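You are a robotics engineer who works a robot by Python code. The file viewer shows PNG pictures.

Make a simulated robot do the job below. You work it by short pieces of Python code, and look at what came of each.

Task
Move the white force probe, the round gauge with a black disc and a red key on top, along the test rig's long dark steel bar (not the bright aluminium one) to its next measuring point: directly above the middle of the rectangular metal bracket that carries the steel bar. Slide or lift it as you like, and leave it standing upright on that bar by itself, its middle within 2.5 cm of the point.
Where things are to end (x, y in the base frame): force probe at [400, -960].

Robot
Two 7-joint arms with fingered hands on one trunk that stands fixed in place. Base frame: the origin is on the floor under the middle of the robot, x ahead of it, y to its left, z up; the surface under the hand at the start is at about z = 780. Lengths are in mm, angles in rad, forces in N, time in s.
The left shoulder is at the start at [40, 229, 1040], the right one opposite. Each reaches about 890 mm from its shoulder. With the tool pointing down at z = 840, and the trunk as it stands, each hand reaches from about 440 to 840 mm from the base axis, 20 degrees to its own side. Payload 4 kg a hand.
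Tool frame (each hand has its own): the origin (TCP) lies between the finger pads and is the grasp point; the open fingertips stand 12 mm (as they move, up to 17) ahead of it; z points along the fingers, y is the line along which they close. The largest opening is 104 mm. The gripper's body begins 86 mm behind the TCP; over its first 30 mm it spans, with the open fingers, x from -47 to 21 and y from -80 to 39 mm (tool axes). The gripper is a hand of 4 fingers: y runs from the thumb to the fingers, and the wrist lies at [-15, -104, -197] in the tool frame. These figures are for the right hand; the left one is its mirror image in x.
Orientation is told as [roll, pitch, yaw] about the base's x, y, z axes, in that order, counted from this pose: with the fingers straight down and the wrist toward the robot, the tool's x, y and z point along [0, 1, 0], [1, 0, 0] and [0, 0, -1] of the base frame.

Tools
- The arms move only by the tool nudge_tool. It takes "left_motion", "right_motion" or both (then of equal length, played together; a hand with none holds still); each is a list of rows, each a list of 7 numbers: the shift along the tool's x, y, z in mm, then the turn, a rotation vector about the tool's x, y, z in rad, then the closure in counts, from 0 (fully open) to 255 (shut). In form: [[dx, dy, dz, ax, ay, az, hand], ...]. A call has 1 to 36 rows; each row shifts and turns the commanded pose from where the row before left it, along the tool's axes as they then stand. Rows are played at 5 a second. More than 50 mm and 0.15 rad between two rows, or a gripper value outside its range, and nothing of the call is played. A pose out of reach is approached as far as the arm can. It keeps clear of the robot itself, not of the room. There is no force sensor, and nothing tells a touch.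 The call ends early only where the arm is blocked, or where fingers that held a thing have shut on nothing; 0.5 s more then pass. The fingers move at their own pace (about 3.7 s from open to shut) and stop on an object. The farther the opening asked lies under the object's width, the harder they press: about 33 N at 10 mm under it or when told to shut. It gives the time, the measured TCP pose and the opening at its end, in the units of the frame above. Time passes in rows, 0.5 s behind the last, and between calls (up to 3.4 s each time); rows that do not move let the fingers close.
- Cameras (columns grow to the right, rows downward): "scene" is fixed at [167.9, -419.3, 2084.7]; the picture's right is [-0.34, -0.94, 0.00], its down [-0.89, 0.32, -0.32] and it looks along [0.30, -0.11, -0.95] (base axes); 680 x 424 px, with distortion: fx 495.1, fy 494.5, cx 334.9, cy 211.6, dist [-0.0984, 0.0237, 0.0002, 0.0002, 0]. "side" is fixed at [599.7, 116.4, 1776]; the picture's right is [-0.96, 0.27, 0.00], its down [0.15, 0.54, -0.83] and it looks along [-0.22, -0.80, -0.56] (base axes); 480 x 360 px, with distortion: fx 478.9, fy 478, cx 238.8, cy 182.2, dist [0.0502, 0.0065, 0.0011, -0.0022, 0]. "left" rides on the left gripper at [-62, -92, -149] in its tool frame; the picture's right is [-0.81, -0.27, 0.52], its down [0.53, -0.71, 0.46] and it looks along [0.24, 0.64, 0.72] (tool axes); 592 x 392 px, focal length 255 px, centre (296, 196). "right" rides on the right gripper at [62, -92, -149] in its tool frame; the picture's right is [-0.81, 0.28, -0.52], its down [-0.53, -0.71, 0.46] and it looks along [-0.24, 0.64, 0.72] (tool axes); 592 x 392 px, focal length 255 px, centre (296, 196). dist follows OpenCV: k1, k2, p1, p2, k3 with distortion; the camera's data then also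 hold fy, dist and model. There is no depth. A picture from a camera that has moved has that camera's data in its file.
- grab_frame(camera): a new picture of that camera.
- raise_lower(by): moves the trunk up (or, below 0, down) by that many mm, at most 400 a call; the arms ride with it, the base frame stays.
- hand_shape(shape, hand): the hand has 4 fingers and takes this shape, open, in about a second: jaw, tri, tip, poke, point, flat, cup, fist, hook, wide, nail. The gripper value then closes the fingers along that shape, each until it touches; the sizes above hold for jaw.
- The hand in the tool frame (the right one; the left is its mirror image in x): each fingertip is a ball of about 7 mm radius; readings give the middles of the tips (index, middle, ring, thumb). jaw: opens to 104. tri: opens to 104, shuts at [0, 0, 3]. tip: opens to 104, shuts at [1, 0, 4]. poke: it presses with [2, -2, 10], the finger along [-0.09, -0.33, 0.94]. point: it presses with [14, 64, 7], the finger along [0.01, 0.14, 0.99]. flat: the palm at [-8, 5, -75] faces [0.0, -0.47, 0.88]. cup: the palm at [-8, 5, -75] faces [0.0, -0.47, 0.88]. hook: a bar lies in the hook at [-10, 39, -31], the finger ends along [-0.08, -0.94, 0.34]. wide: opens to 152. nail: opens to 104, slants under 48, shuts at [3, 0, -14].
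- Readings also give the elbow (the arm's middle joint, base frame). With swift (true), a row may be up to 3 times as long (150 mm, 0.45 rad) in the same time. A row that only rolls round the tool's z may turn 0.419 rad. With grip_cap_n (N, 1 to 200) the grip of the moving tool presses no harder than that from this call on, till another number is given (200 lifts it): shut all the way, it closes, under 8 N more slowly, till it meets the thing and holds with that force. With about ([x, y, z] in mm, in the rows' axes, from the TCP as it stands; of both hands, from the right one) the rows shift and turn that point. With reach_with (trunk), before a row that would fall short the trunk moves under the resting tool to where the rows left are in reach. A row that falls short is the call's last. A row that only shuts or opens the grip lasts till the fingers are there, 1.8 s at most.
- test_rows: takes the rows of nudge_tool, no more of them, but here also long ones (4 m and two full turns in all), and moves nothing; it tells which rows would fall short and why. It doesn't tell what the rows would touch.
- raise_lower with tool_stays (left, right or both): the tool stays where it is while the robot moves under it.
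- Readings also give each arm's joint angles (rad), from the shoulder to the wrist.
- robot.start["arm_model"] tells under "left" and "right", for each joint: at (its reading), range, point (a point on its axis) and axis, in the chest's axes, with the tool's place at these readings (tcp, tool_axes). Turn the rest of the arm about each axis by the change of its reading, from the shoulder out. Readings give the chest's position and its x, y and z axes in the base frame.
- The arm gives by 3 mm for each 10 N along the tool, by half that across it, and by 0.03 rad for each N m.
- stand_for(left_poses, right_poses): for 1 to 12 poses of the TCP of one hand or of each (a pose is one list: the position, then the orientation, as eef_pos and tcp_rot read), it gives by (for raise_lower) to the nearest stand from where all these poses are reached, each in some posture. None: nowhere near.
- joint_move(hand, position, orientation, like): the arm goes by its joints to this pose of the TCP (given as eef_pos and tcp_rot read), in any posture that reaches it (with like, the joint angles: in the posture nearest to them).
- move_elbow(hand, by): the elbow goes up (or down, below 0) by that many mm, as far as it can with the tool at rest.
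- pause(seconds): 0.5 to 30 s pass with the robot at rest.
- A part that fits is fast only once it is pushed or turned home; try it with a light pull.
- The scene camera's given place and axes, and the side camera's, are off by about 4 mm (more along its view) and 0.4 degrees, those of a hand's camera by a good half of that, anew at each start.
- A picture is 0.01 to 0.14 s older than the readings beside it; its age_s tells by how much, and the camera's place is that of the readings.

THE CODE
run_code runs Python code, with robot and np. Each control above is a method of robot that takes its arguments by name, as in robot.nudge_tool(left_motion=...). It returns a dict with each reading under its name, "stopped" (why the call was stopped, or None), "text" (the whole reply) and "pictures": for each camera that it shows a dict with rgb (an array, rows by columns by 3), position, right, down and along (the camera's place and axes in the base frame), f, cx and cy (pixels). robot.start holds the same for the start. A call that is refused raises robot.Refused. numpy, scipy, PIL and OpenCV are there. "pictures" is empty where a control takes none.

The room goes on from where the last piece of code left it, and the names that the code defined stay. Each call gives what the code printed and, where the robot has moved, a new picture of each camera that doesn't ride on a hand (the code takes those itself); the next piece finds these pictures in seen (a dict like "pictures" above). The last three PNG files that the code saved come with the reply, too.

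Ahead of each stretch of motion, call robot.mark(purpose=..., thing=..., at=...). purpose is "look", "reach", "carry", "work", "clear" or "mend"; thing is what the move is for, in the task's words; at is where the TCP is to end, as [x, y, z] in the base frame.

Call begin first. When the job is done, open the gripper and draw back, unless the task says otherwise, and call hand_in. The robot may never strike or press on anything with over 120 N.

Request:
begin()

```text
The code runs in /workdir/runs/start0.
time: 0.0
left_eef_pos: [375.8, -73.1, 1253.3]
left_tcp_rot: [0.0, 0.001, -0.001]
left_gripper_width: 103.7
left_shape: jaw
left_fingertips: [[-6.2, 57.9, 3.1], [11.2, 58.8, 3.6], [28.0, 60.4, -0.1], [-0.3, -58.8, 1.7]]
left_joint angles: [2.403, 0.052, -1.199, 1.382, 1.681, -1.974, 1.384]
left_elbow: [265.1, 218.9, 1304.7]
right_eef_pos: [316.8, -376.9, 1205.8]
right_tcp_rot: [-0.002, 0.0, 0.0]
right_gripper_width: 103.7
right_shape: jaw
right_fingertips: [[7.1, 57.6, 3.1], [-11.7, 59.2, 4.2], [-26.9, 58.2, -0.4], [-0.5, -59.2, 1.4]]
right_joint angles: [0.471, 2.07, 0.457, 1.92, -1.031, 1.611, -2.621]
right_elbow: [-15.2, -525.9, 1209.5]
trunk travel left (down, up): [-245.0, 262.0]
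chest position: [13.1, 1.2, 1039.4]
chest axes: [[0.9999, 0.0002, -0.0132], [-0.0002, 1.0, 0.0], [0.0132, 0.0, 0.9999]]
at 0 s; pictures: scene, side
```

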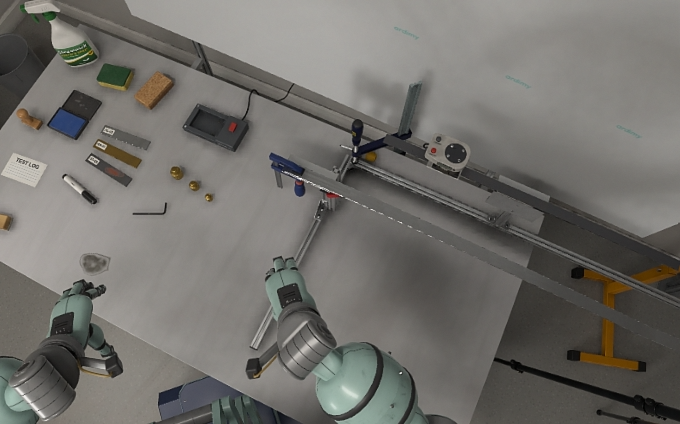

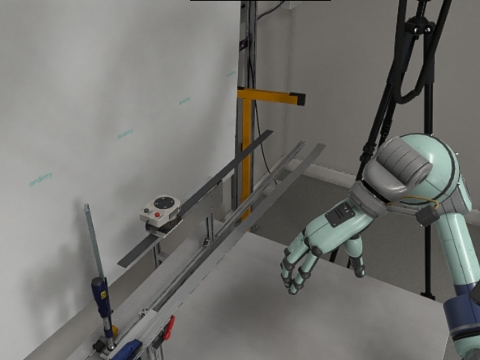

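```python
from PIL import Image
import cv2
print(robot.start.keys())
P=robot.start['pictures']
for k,v in P.items():
    print(k,{a:(b if a!='rgb' else b.shape) for a,b in v.items()})
def crop(p,box,s,name):
    im=Image.fromarray(p['rgb']).crop(box); im=im.resize((im.width*s,im.height*s),Image.BICUBIC); im.save(name)
crop(P['scene'],(380,100,580,260),6,'a.png')
crop(P['side'],(100,120,300,300),6,'b.png')
r=robot.grab_frame(camera='right')
print(r.keys())
R0=r['pictures']['right']
crop(R0,(0,0,592,392),2,'c.png')
print({a:(b if a!='rgb' else b.shape) for a,b in R0.items()})
print(robot.start['arm_model'])
```

```text
dict_keys(['stopped', 'text', 'time', 'left_eef_pos', 'left_tcp_rot', 'left_gripper_width', 'left_shape', 'left_fingertips', 'left_joint angles', 'left_elbow', 'right_eef_pos', 'right_tcp_rot', 'right_gripper_width', 'right_shape', 'right_fingertips', 'right_joint angles', 'right_elbow', 'trunk travel left (down, up)', 'chest position', 'chest axes', 'pictures', 'arm_model'])
scene {'position': array([ 167.9, -419.3, 2084.7]), 'right': array([-0.3367, -0.9416,  0.    ]), 'down': array([-0.8932,  0.3194, -0.3166]), 'along': array([ 0.2981, -0.1066, -0.9486]), 'f': 495.1, 'cx': 334.9, 'cy': 211.6, 'fy': 494.5, 'dist': array([-0.0984,  0.0237,  0.0002,  0.0002,  0.    ]), 'model': 'radial', 'age_s': 0.019, 'rgb': (424, 680, 3)}
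right {'position': array([ 224.9, -314.1, 1356. ]), 'right': array([ 0.2768, -0.8092,  0.5183]), 'down': array([-0.7127, -0.5347, -0.454 ]), 'along': array([ 0.6445, -0.2437, -0.7248]), 'f': 255.2, 'cx': 296.0, 'cy': 196.0, 'age_s': 0.016, 'rgb': (392, 592, 3)}
left {'position': array([ 285.1, -136.3, 1401. ]), 'right': array([-0.2755, -0.809 , -0.5194]), 'down': array([-0.7132,  0.5343, -0.4538]), 'along': array([ 0.6446,  0.2455, -0.7241]), 'f': 255.2, 'cx': 296.0, 'cy': 196.0, 'age_s': 0.044, 'rgb': (392, 592, 3)}
side {'position': array([ 599.7,  116.4, 1776. ]), 'right': array([-0.963 ,  0.2697,  0.    ]), 'down': array([ 0.1519,  0.5425, -0.8262]), 'along': array([-0.2228, -0.7956, -0.5634]), 'f': 478.9, 'cx': 238.8, 'cy': 182.2, 'fy': 478.0, 'dist': array([ 0.0502,  0.0065,  0.0011, -0.0022,  0.    ]), 'model': 'radial', 'age_s': 0.044, 'rgb': (360, 480, 3)}
dict_keys(['stopped', 'text', 'taken', 'pictures'])
{'position': array([ 224.9, -314.1, 1356. ]), 'right': array([ 0.2768, -0.8092,  0.5183]), 'down': array([-0.7127, -0.5347, -0.454 ]), 'along': array([ 0.6445, -0.2437, -0.7248]), 'f': 255.2, 'cx': 296.0, 'cy': 196.0, 'age_s': 0.016, 'rgb': (392, 592, 3)}
{'left': {'at': [2.40349, 0.05323, -1.19974, 1.38213, 1.6804, -1.97432, 1.3837], 'range': [[-1.15192, 2.96706], [-0.40143, 2.56563], [-2.56563, 2.56563], [0.03491, 2.51327], [-2.86234, 2.86234], [-2.00713, 2.00713], [-3.00197, 3.00197]], 'point': [[26.3, 158.0, 0.7], [26.3, 228.9, 0.7], [94.7, 234.4, 78.0], [247.1, 219.0, 266.7], [257.1, 134.6, 329.1], [233.5, -59.4, 417.7], [267.8, -59.3, 374.6]], 'axis': [[0.0, -1.0, 0.0], [-0.7486, 0.0, 0.663], [-0.6621, -0.0532, -0.7475], [0.7104, -0.362, -0.6035], [0.1101, 0.9041, -0.4128], [-0.7686, -0.1859, -0.6121], [-0.6228, -0.0012, 0.7824]], 'slides': [False, False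, False, False, False, False, False], 'tcp': [343.2, -74.1, 223.2], 'tool_axes': [[-0.0006, 1.0, 0.001], [0.9996, 0.0006, 0.0265], [0.0265, 0.001, -0.9996]]}, 'right': {'at': [0.47037, 2.06979, 0.45728, 1.91934, -1.03097, 1.61076, -2.62096], 'range': [[-1.15192, 2.96706], [-0.40143, 2.56563], [-2.56563, 2.56563], [0.03491, 2.51327], [-2.86234, 2.86234], [-2.00713, 2.00713], [-3.00197, 3.00197]], 'point': [[26.3, -157.9, 0.7], [26.3, -228.9, 0.7], [3.3, -319.6, 44.5], [-31.7, -525.0, 169.8], [34.2, -497.5, 247.4], [174.4, -390.6, 369.7], [208.6, -390.7, 326.6]], 'axis': [[0.0, -1.0, 0.0], [-0.8853, 0.0, -0.465], [-0.2225, -0.8781, 0.4236], [-0.7572, 0.4294, 0.4922], [0.6532, 0.4984, 0.57], [-0.3897, 0.8667, -0.3113], [0.6226, -0.0011, -0.7825]], 'slides': [False, False, False, False, False, False, False], 'tcp': [283.9, -375.9, 175.2], 'tool_axes': [[-0.0005, 1.0, -0.0018], [0.9997, 0.0006, 0.0263], [0.0263, -0.0018, -0.9997]]}}
at 0 s; pictures: a.png, b.png, c.png
```

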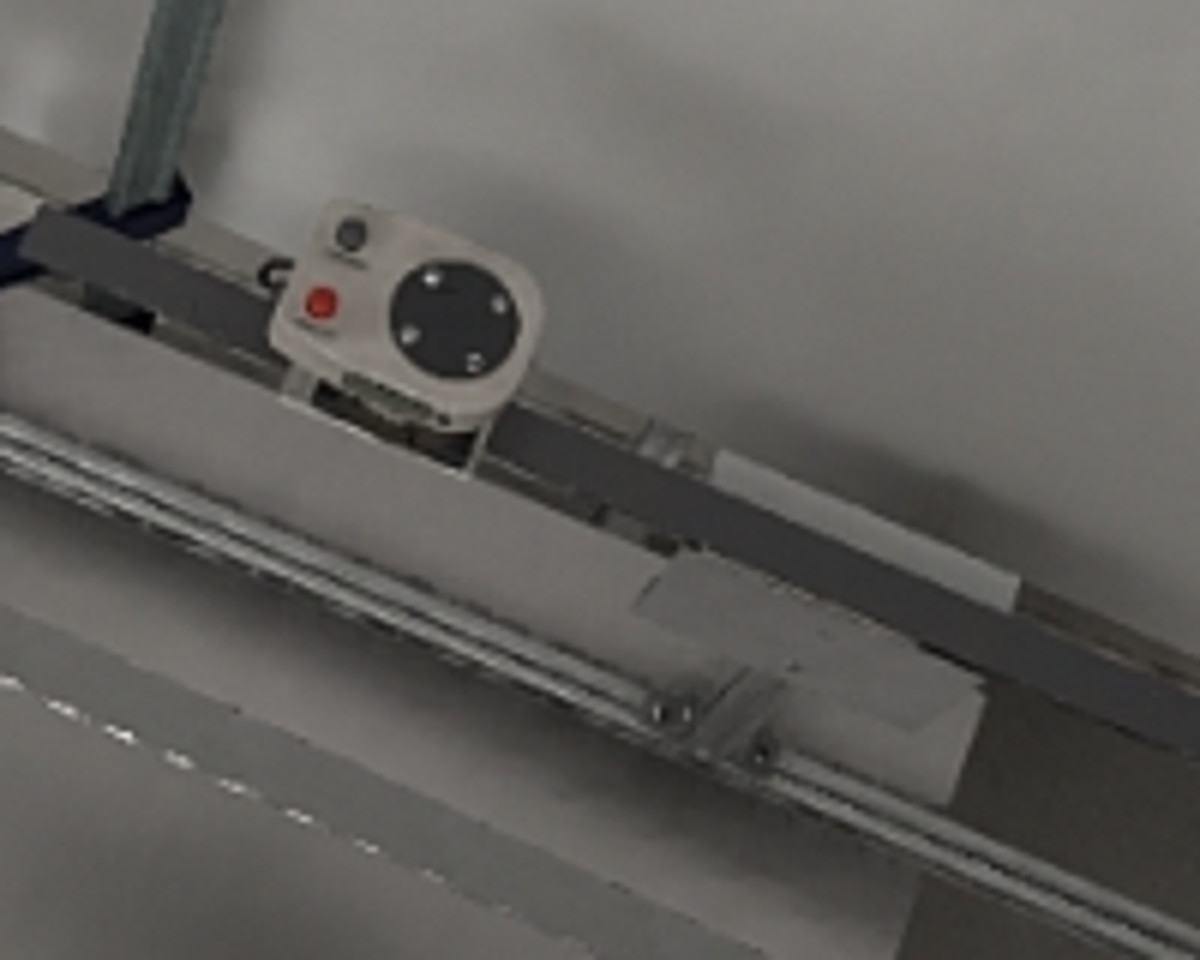

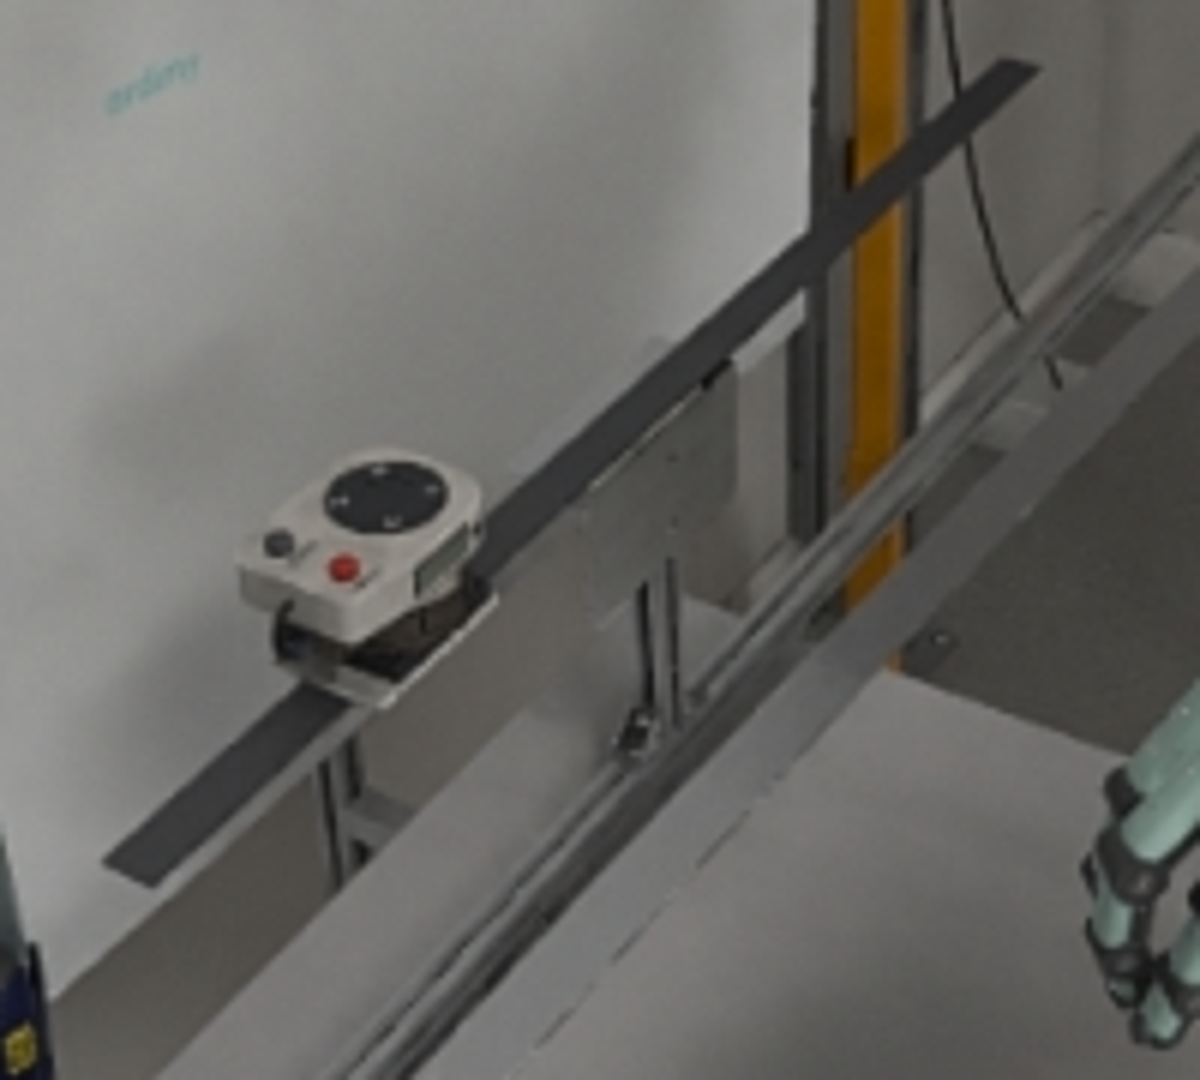

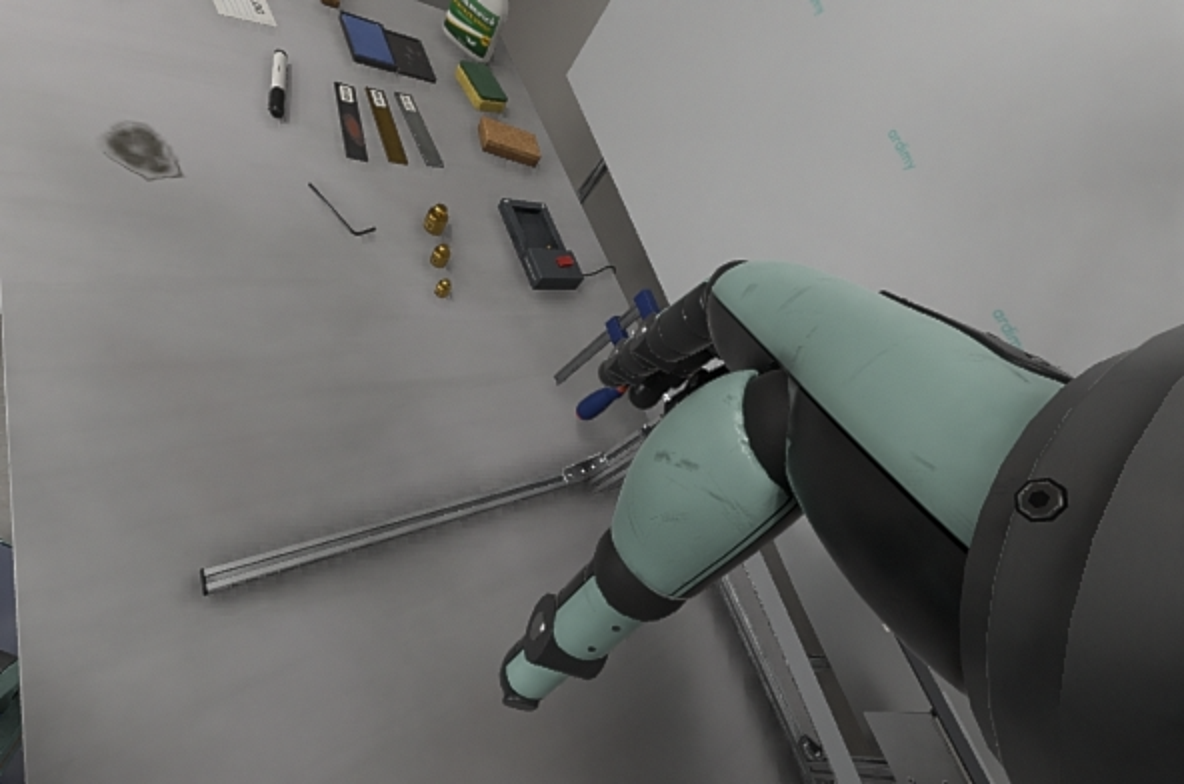

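```python
def K(p): return np.array([[p['f'],0,p['cx']],[0,p.get('fy',p['f']),p['cy']],[0,0,1.]])
def Rm(p):
    M=np.array([p['right'],p['down'],p['along']]); u,s,vt=np.linalg.svd(M); return u@vt
def ray(p,uv):
    d=np.array(p.get('dist',np.zeros(5)),float)
    x=cv2.undistortPoints(np.array([[uv]],float),K(p),d)[0,0]
    v=Rm(p).T@np.array([x[0],x[1],1]); return np.array(p['position'],float),v/np.linalg.norm(v)
def proj(p,X):
    X=np.atleast_2d(np.array(X,float)); Xc=(X-p['position'])@Rm(p).T
    d=np.array(p.get('dist',np.zeros(5)),float)
    return cv2.projectPoints(Xc,np.zeros(3),np.zeros(3),K(p),d)[0][:,0]
def tri(*obs):
    A=np.zeros((3,3));b=np.zeros(3);rs=[]
    for p,uv in obs:
        o,v=ray(p,uv);M=np.eye(3)-np.outer(v,v);A+=M;b+=M@o;rs.append((o,M))
    X=np.linalg.solve(A,b);return X.round(1),[round(np.linalg.norm(M@(X-o)),1) for o,M in rs]
def onz(p,uv,z):
    o,v=ray(p,uv);return (o+v*(z-o[2])/v[2]).round(1)
sc=lambda x,y:(380+(x+.5)/6-.5,100+(y+.5)/6-.5)
sd=lambda x,y:(100+(x+.5)/6-.5,120+(y+.5)/6-.5)
S,D=P['scene'],P['side']
for n,a,b in [('red',(321,302),(344,567)),('grey',(351,233),(278,543)),('disc',(455,319),(386,496)),('s1',(432,277),(340,500)),('s2',(500,303),(379,470)),('s3',(476,363),(432,490)),('s4',(409,334),(393,522)),('barend far',(45,205),(103,862)),('barend near',(17,255),(153,886)),('corner near',(272,335),(350,607)),('corner far',(330,200),(237,560)),('base near1',(278,398),(380,706)),('base near2',(468,475),(497,598))]:
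    print(n,tri((S,sc(*a)),(D,sd(*b))))
# average frames
def avg(cam,n=8):
    ps=[robot.grab_frame(camera=cam)['pictures'][cam] for i in range(n)]
    p=dict(ps[0]);p['rgb']=np.mean([q['rgb'] for q in ps],0).round().astype(np.uint8);print(np.std([q['rgb'] for q in ps],0).mean());return p
S=avg('scene',3);D=avg('side',3)
def crop(p,box,s,name,g=1.0):
    a=(255*(p['rgb']/255.)**g).astype(np.uint8)
    im=Image.fromarray(a).crop(box); im=im.resize((im.width*s,im.height*s),Image.LANCZOS); im.save(name)
crop(S,(410,120,490,190),14,'a.png',.7)
crop(D,(125,180,205,250),14,'b.png',.7)
crop(P['left'],(0,0,592,392),2,'c.png')
```

```text
red (array([ 545.7, -787.8, 1082.3]), [np.float64(0.5), np.float64(0.5)])
grey (array([ 568.4, -810.1, 1082.3]), [np.float64(0.4), np.float64(0.4)])
disc (array([ 523.2, -833.5, 1079.7]), [np.float64(0.8), np.float64(0.8)])
s1 (array([ 541.3, -831.5, 1082.5]), [np.float64(0.4), np.float64(0.4)])
s2 (array([ 523.4, -852.3, 1079.6]), [np.float64(1.0), np.float64(1.0)])
s3 (array([ 504.5, -834. , 1078.6]), [np.float64(0.8), np.float64(0.8)])
s4 (array([ 523.1, -814.3, 1080.4]), [np.float64(0.8), np.float64(0.8)])
barend far (array([ 650.5, -726.2, 1009.8]), [np.float64(0.2), np.float64(0.2)])
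barend near (array([ 633.3, -707.2, 1010.4]), [np.float64(0.0), np.float64(0.0)])
corner near (array([ 544.3, -768.8, 1075.4]), [np.float64(1.9), np.float64(1.9)])
corner far (array([ 585.2, -809.7, 1078. ]), [np.float64(0.8), np.float64(0.8)])
base near1 (array([ 538.3, -779.6, 1016. ]), [np.float64(0.2), np.float64(0.2)])
base near2 (array([ 482.2, -836.5, 1015.9]), [np.float64(1.5), np.float64(1.5)])
0.5373289112890943
0.5477531336864784
at 0 s; pictures: a.png, b.png, c.png
```

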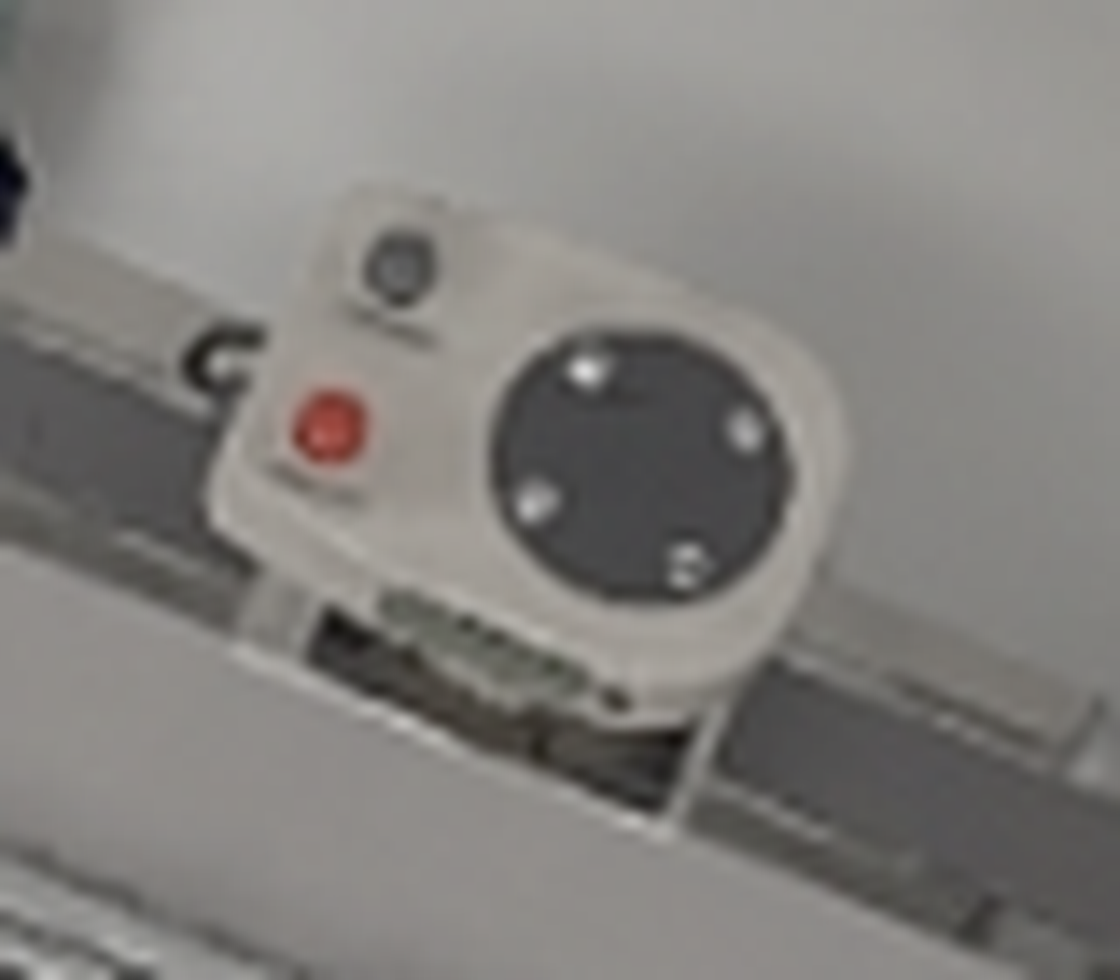

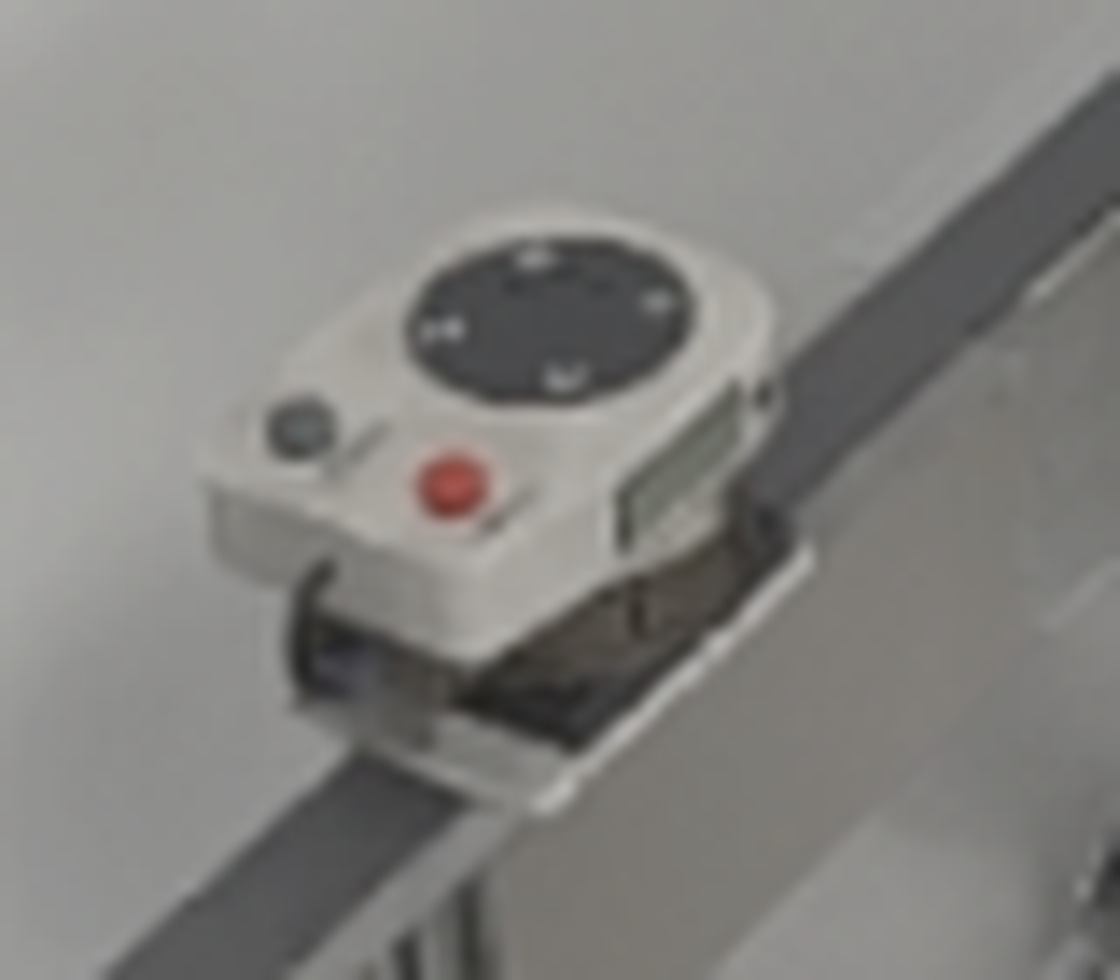

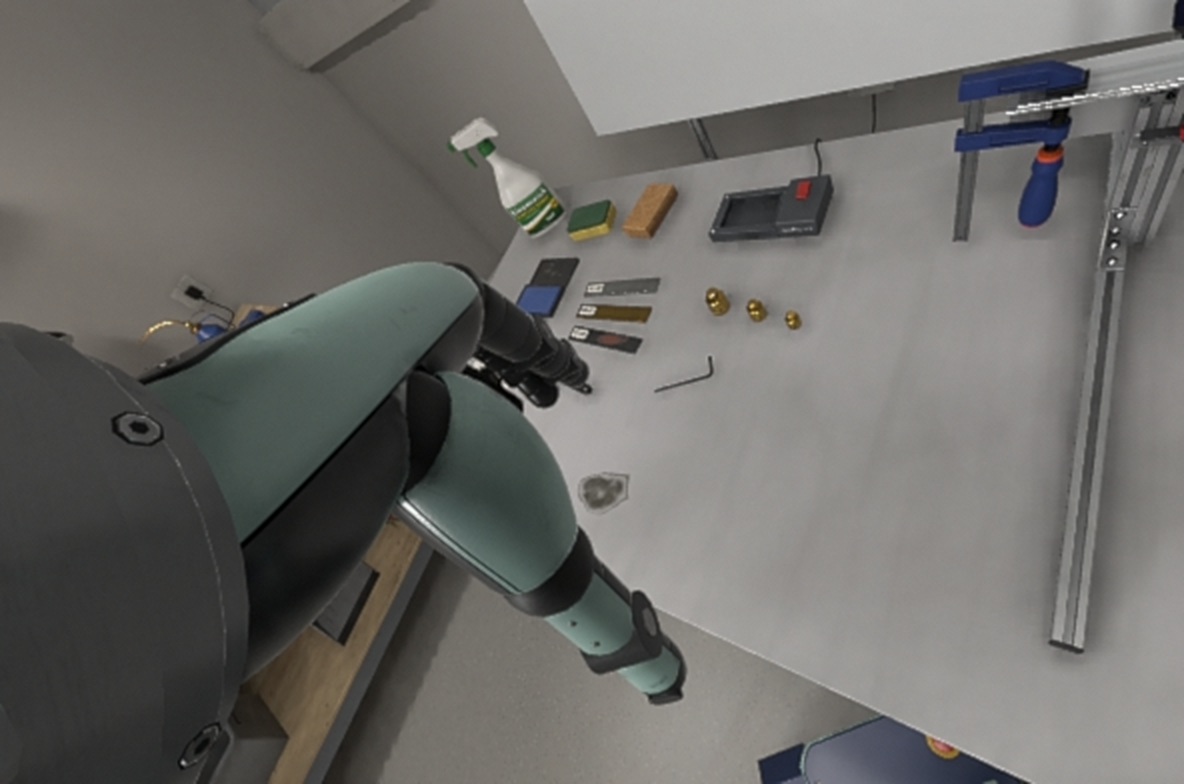

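```python
crop(S,(240,60,680,400),3,'a.png',.8)
crop(D,(60,60,380,360),4,'b.png',.8)
u=np.array([-1,-1,0])/2**.5; n=np.array([1,-1,0])/2**.5; O=np.array([400,-960,0.])
def rig(X): X=np.array(X,float)-O; return np.array([X@u,X@n,X[2]]).round(1)
def W(s,t,z): return O+s*u+t*n+np.array([0,0,z])
def rect(p,z,s0,s1,t0,t1,k=3):
    ss,tt=np.meshgrid(np.arange(s0,s1,1/k),np.arange(t1,t0,-1/k))
    X=O+ss[...,None]*u+tt[...,None]*n+np.array([0,0,z])
    uv=proj(p,X.reshape(-1,3)).reshape(ss.shape+(2,)).astype(np.float32)
    im=cv2.remap(p['rgb'],uv[...,0],uv[...,1],cv2.INTER_CUBIC)
    im=(255*(im/255.)**.75).astype(np.uint8)
    for s in range(int(np.ceil(s0/20))*20,s1,20):
        x=int((s-s0)*k);cv2.line(im,(x,0),(x,8),(255,255,0),1);cv2.putText(im,str(s),(x-12,20),0,.35,(255,255,0),1)
        for t in range(int(np.ceil(t0/20))*20,t1,20): cv2.circle(im,(x,int((t1-t)*k)),1,(255,255,0),-1)
    for t in range(int(np.ceil(t0/20))*20,t1,20):
        y=int((t1-t)*k);cv2.putText(im,str(t),(0,y+4),0,.35,(255,255,0),1)
    return im
Image.fromarray(np.vstack([rect(S,1010,-370,150,-80,80),rect(D,1010,-370,150,-80,80)])).save('c.png')
for nm,p,uv in [('far end a',D,sd(1003,60)),('far end b',D,sd(1041,68))]:
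    print(nm,rig(onz(p,uv,1010)))
```

```text
far end a [ 399.2    3.5 1010. ]
far end b [ 401.1  -19.3 1010. ]
at 0 s; pictures: a.png, b.png, c.png
```

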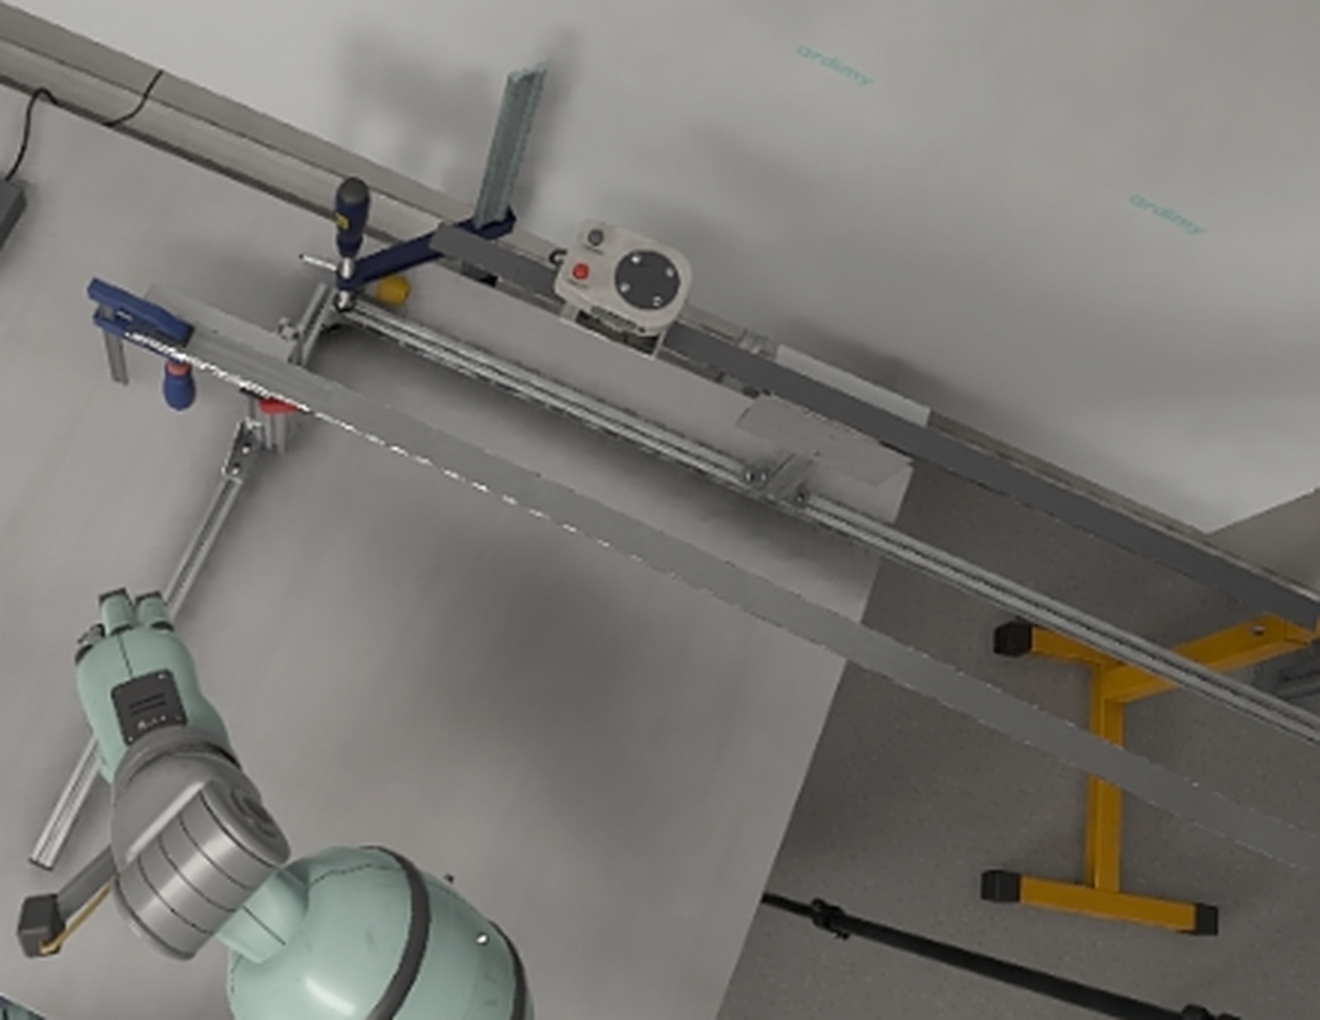

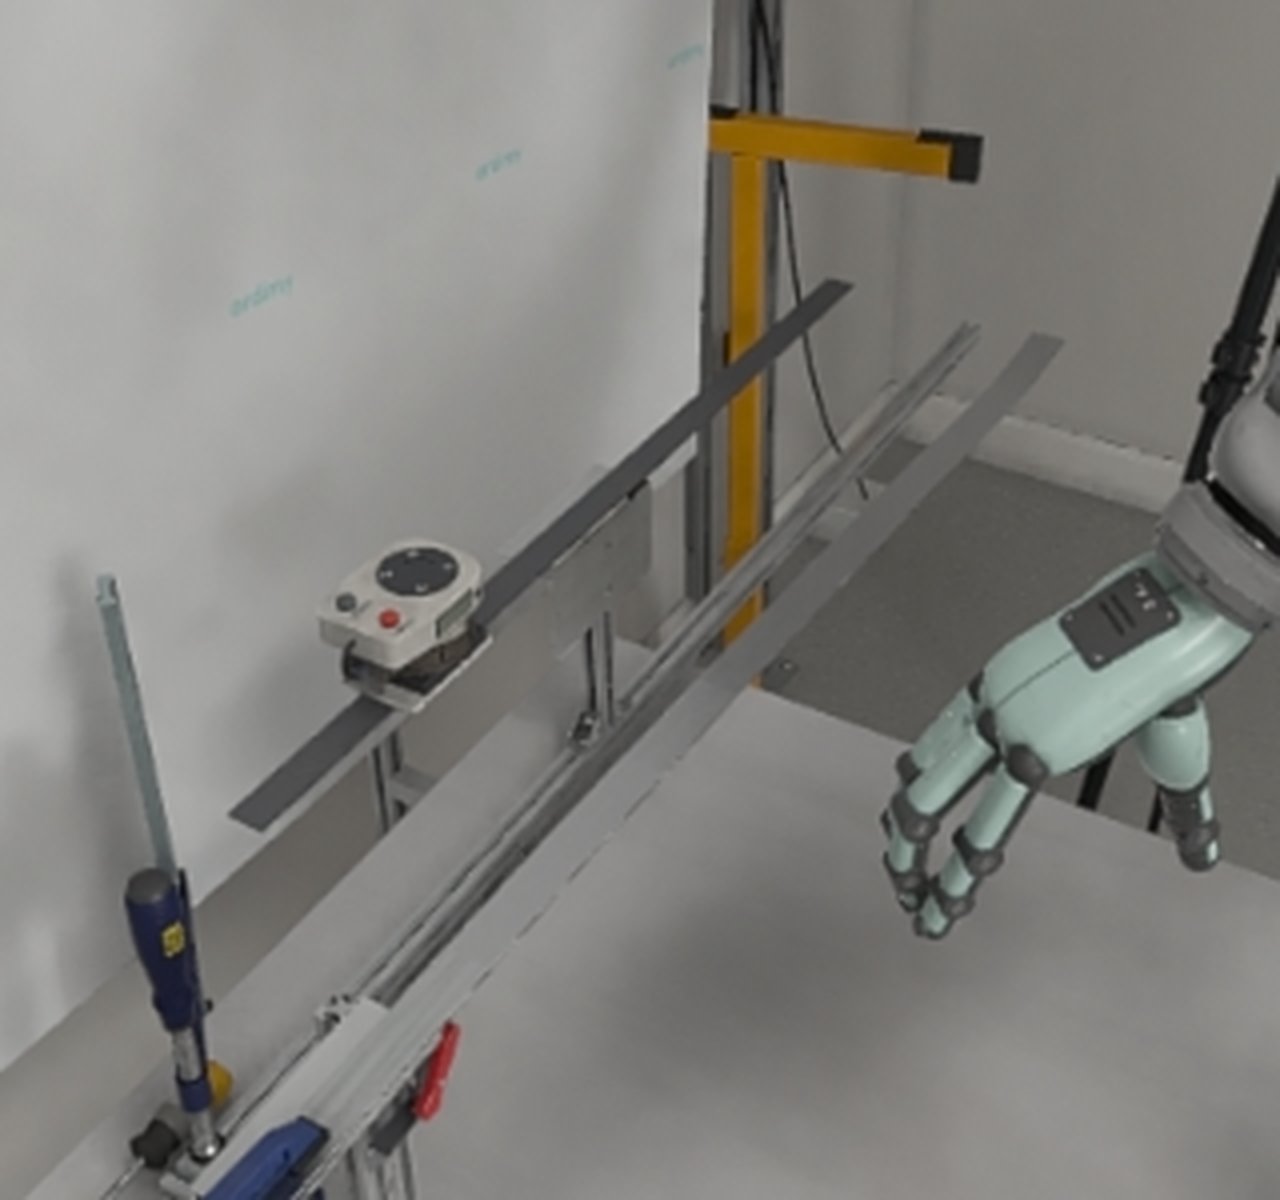

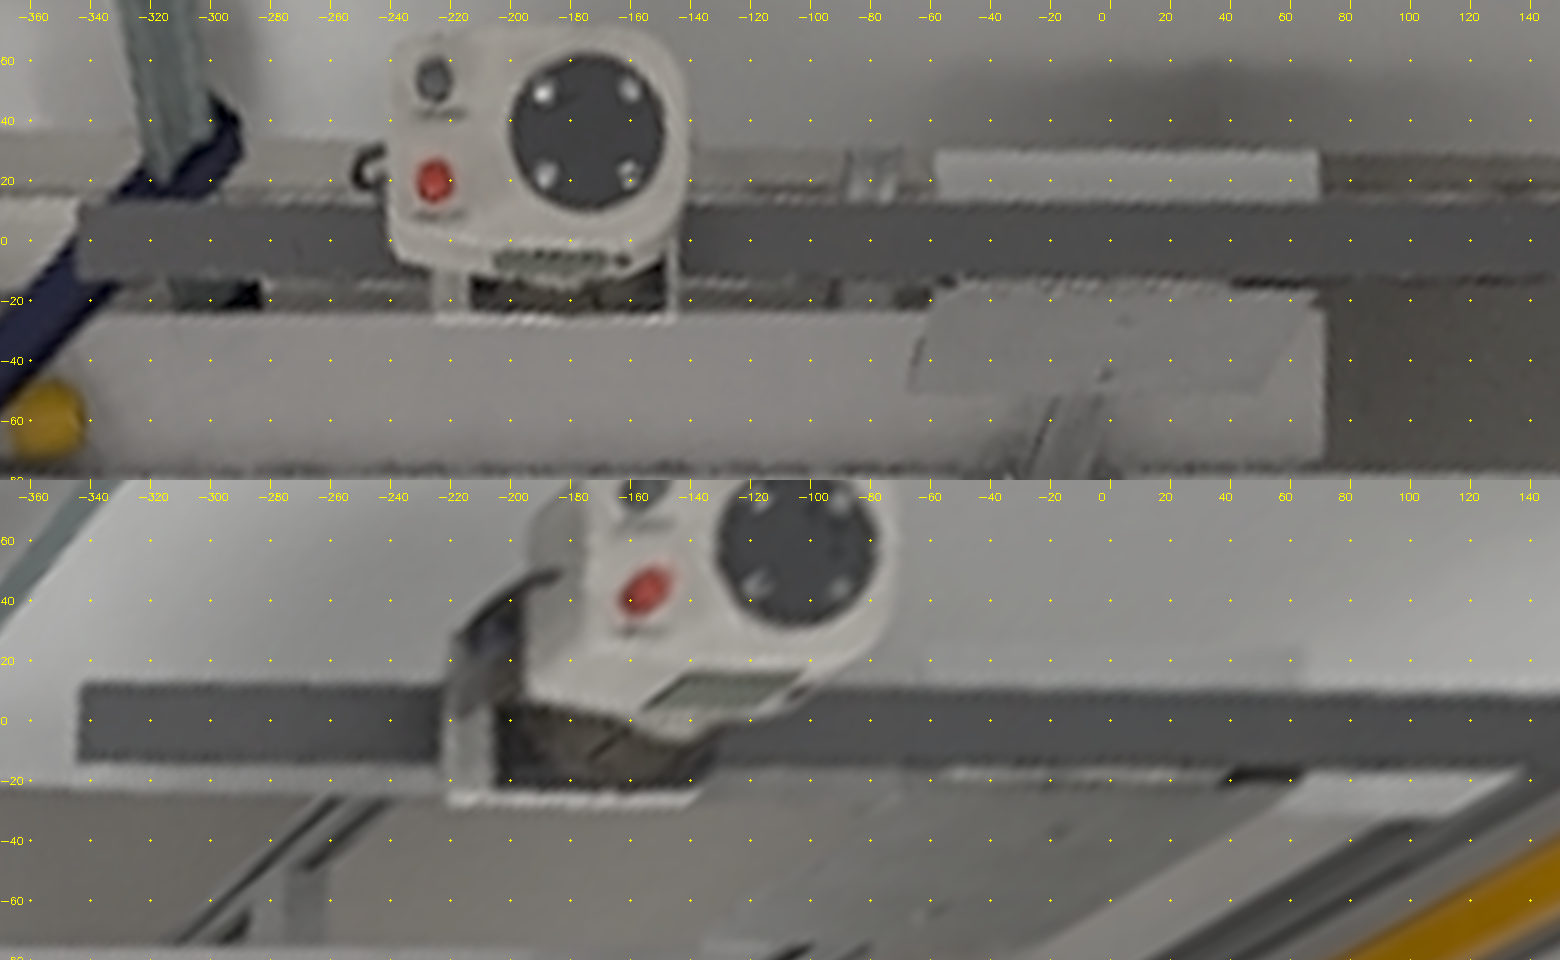

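```python
sc3=lambda x,y:(240+(x+.5)/3-.5,60+(y+.5)/3-.5)
sd4=lambda x,y:(60+(x+.5)/4-.5,60+(y+.5)/4-.5)
Ls=[(406,32),sc3(835,66),sc3(1167,215)]
Ld=[(41,179),sd4(262,295),sd4(499,163),sd4(686,56)]
for a in Ls:
    for b in Ld:
        X,e=tri((S,a),(D,b))
        if e[0]<8: print(np.round(a),np.round(b),rig(X),e)
for nm,a,b in [('clamp top',sc3(527,70),sd4(106,578)),('handle top',sc3(352,188),sd4(149,885)),('panel corner',sc3(1211,532),sd4(697,450)),('alu plate corner',sc3(293,362),sd4(355,995))]:
    X,e=tri((S,a),(D,b));print(nm,rig(X),e)
ims=[]
for z in (1080,1076,1016):
    ims.append(np.vstack([rect(S,z,-260,-120,-60,60,4),rect(D,z,-260,-120,-60,60,4)]))
Image.fromarray(np.hstack(ims)).save('a.png')
for X in [[ 545.7, -787.8, 1082.3],[ 568.4, -810.1, 1082.3],[ 523.2, -833.5, 1079.7],[ 538.3, -779.6, 1016. ],[ 482.2, -836.5, 1015.9]]: print(rig(X))
print(rig(robot.start['right_eef_pos']),rig([40,-229,1040]))
```

```text
[406  32] [ 41 179] [-377.7  145.9 1217. ] [np.float64(0.8), np.float64(0.8)]
[518.  82.] [125. 133.] [-119.2  145.2 1202.4] [np.float64(0.3), np.float64(0.3)]
[629. 131.] [184. 100.] [ 133.4  143.8 1192.1] [np.float64(1.3), np.float64(1.3)]
clamp top [-321.7   94.1 1132.8] [np.float64(1.0), np.float64(1.0)]
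handle top [-417.2   -2.1 1029.1] [np.float64(1.2), np.float64(1.2)]
panel corner [416.3 146.7 784.1] [np.float64(3.3), np.float64(3.3)]
alu plate corner [-404.5 -136.7  999.6] [np.float64(9.3), np.float64(9.3)]
[-224.8  -18.7 1082.3]
[-225.1   13.1 1082.3]
[-176.6   -2.3 1079.7]
[-225.4  -29.8 1016. ]
[-145.5  -29.2 1015.9]
[-353.5 -471.1 1205.8] [-262.3 -771.5 1040. ]
at 0 s; pictures: a.png
```

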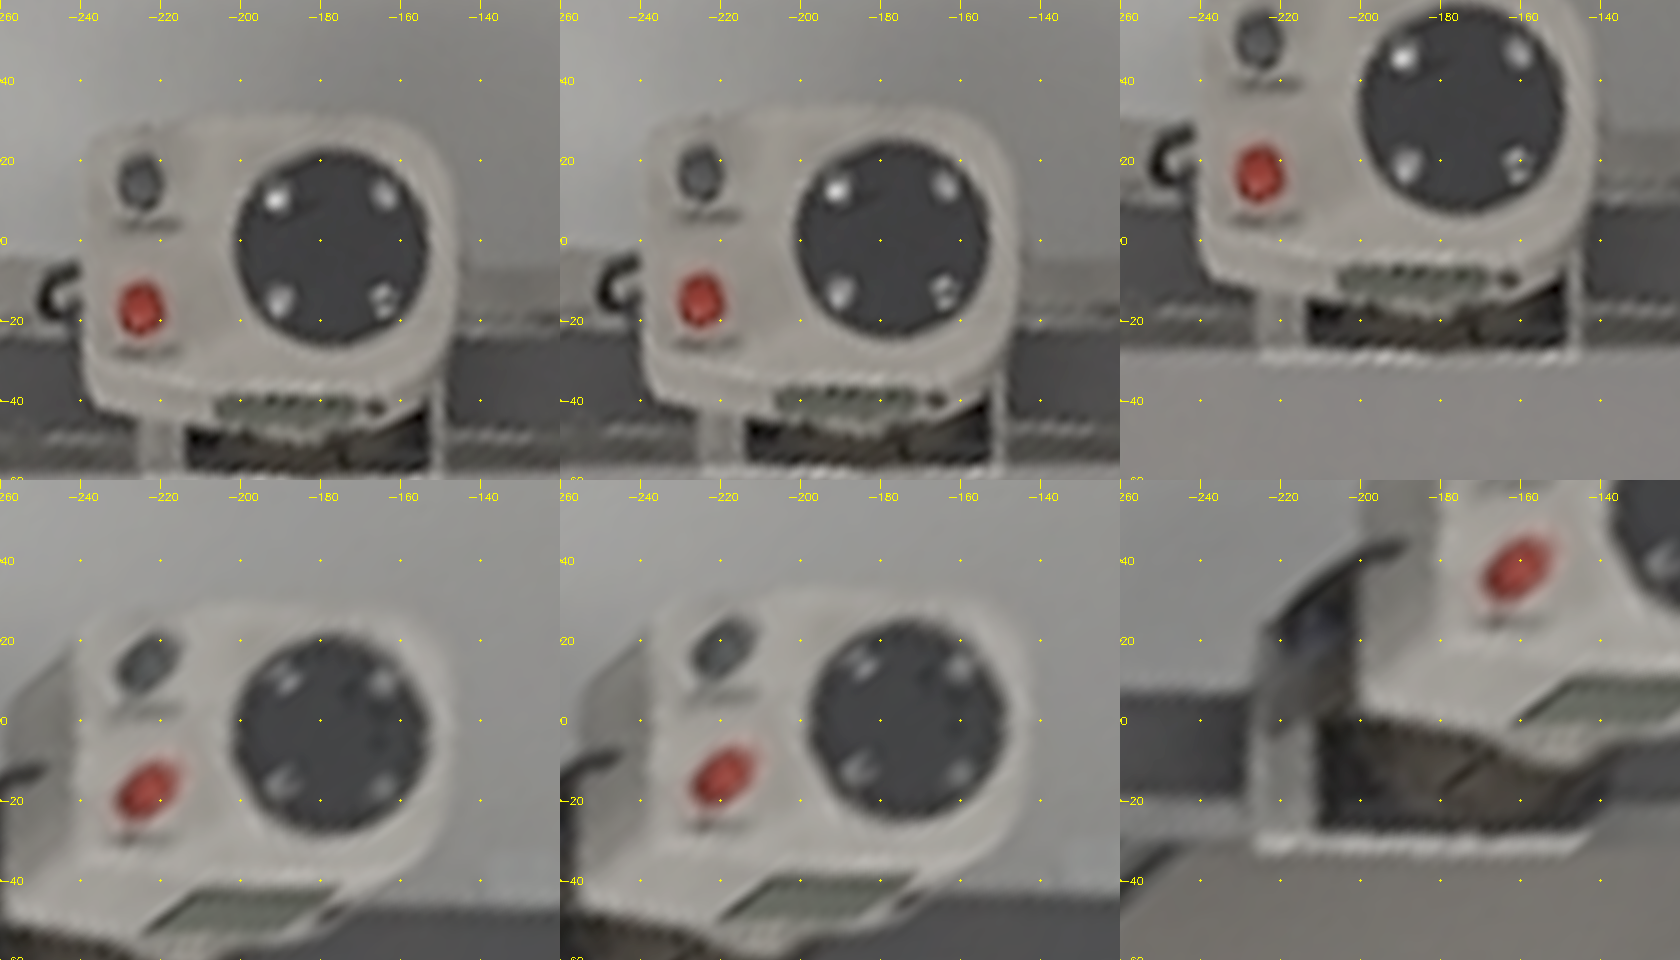

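```python
from scipy.spatial.transform import Rotation as Ro, Slerp
sc14=lambda x,y:(410+(x+.5)/14-.5,120+(y+.5)/14-.5)
sd14=lambda x,y:(125+(x+.5)/14-.5,180+(y+.5)/14-.5)
X,e=tri((S,sc14(262,338)),(D,sd14(328,570)));print('cable',rig(X),e)
def ons(p,uv,s):
    o,v=ray(p,uv);return rig(o+v*(s-(o-O)@u)/(v@u))
def ont(p,uv,t):
    o,v=ray(p,uv);return rig(o+v*(t-(o-O)@n)/(v@n))
for q in [(210,485),(215,560),(455,570),(455,655),(328,570)]: print(q,ons(D,sd14(*q),-239))
for q in [(622,490),(622,552),(740,385),(740,445),(660,570)]: print(q,ont(D,sd14(*q),-37))
R0m=np.array([[0,1,0],[1,0,0],[0,0,-1.]]).T
def toR(rpy): return Ro.from_euler('xyz',rpy).as_matrix()@R0m
def torpy(R): return Ro.from_matrix(R@R0m.T).as_euler('xyz')
Z=np.array([0,0,1.])
def grasp(th,a):
    th,a=np.radians([th,a]);y=np.cos(a)*u+np.sin(a)*n;h=np.cos(a)*n-np.sin(a)*u
    z=np.sin(th)*h-np.cos(th)*Z;return np.array([np.cross(y,z),y,z]).T
def rows_from(p0,Rr,poses):
    rows=[];p=np.array(p0,float);R=Rr
    for q,Q,g in poses:
        rows.append([*(R.T@(q-p)).tolist(),*Ro.from_matrix(R.T@Q).as_rotvec().tolist(),float(g)]);p,R=q,Q
    return rows
p0=np.array(robot.start['right_eef_pos']);Rs=toR(robot.start['right_tcp_rot'])
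for th in (35,45,55,65,80):
    G=grasp(th,10)
    ps=[[*W(-192,-5,1068),*torpy(G)],[*W(-5,-5,1068),*torpy(G)],[*W(-5,-5,1085),*torpy(G)]]
    print(th,robot.stand_for(right_poses=[[float(a) for a in p] for p in ps])['text'])
    g=W(-192,-5,1068)
    r=robot.test_rows(right_motion=rows_from(p0,Rs,[(g-100*G[:,2],G,0),(g,G,0),(g+15*Z,G,0),(W(-5,-5,1083),G,0),(W(-5,-5,1068),G,0)]))
    print(r['text'])
```

```text
cable [-240.5   -2.5 1068.9] [np.float64(1.2), np.float64(1.2)]
(210, 485) [-239.    21.2 1076.2]
(215, 560) [-239.    22.6 1059.5]
(455, 570) [-239.   -30.1 1078. ]
(455, 655) [-239.   -27.9 1059. ]
(328, 570) [-239.    -2.4 1067.1]
(622, 490) [-203.   -37.  1072.7]
(622, 552) [-204.6  -37.  1060.5]
(740, 385) [-168.9  -37.  1072.4]
(740, 445) [-170.4  -37.  1060.3]
(660, 570) [-195.2  -37.  1049.9]
35 by: None
right hand would fall short: row 4, 5 (row 4: the arm is stretched; short by 56.0 mm and 0.0 rad; the last pose is in reach with the trunk moved by 50.0 mm; with reach_with the robot looks for a place from which the rows are in reach)
right fingertips at the last pose, as now bent (base frame): [[370.0, -1004.0, 1070.0], [359.0, -997.0, 1060.0], [345.0, -987.0, 1053.0], [433.0, -905.0, 1068.0]]
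45 by: 200.0
every row is in reach
right fingertips at the last pose, as now bent (base frame): [[370.0, -1003.0, 1071.0], [360.0, -998.0, 1059.0], [348.0, -989.0, 1049.0], [433.0, -905.0, 1068.0]]
55 by: 100.0
every row is in reach
right fingertips at the last pose, as now bent (base frame): [[369.0, -1003.0, 1072.0], [362.0, -999.0, 1058.0], [351.0, -991.0, 1046.0], [433.0, -905.0, 1068.0]]
65 by: 100.0
every row is in reach
right fingertips at the last pose, as now bent (base frame): [[369.0, -1003.0, 1073.0], [363.0, -1000.0, 1057.0], [354.0, -994.0, 1044.0], [433.0, -905.0, 1068.0]]
80 by: 0.0
every row is in reach
right fingertips at the last pose, as now bent (base frame): [[368.0, -1002.0, 1075.0], [366.0, -1002.0, 1058.0], [360.0, -998.0, 1042.0], [433.0, -905.0, 1069.0]]
at 0 s; pictures: scene, side
```

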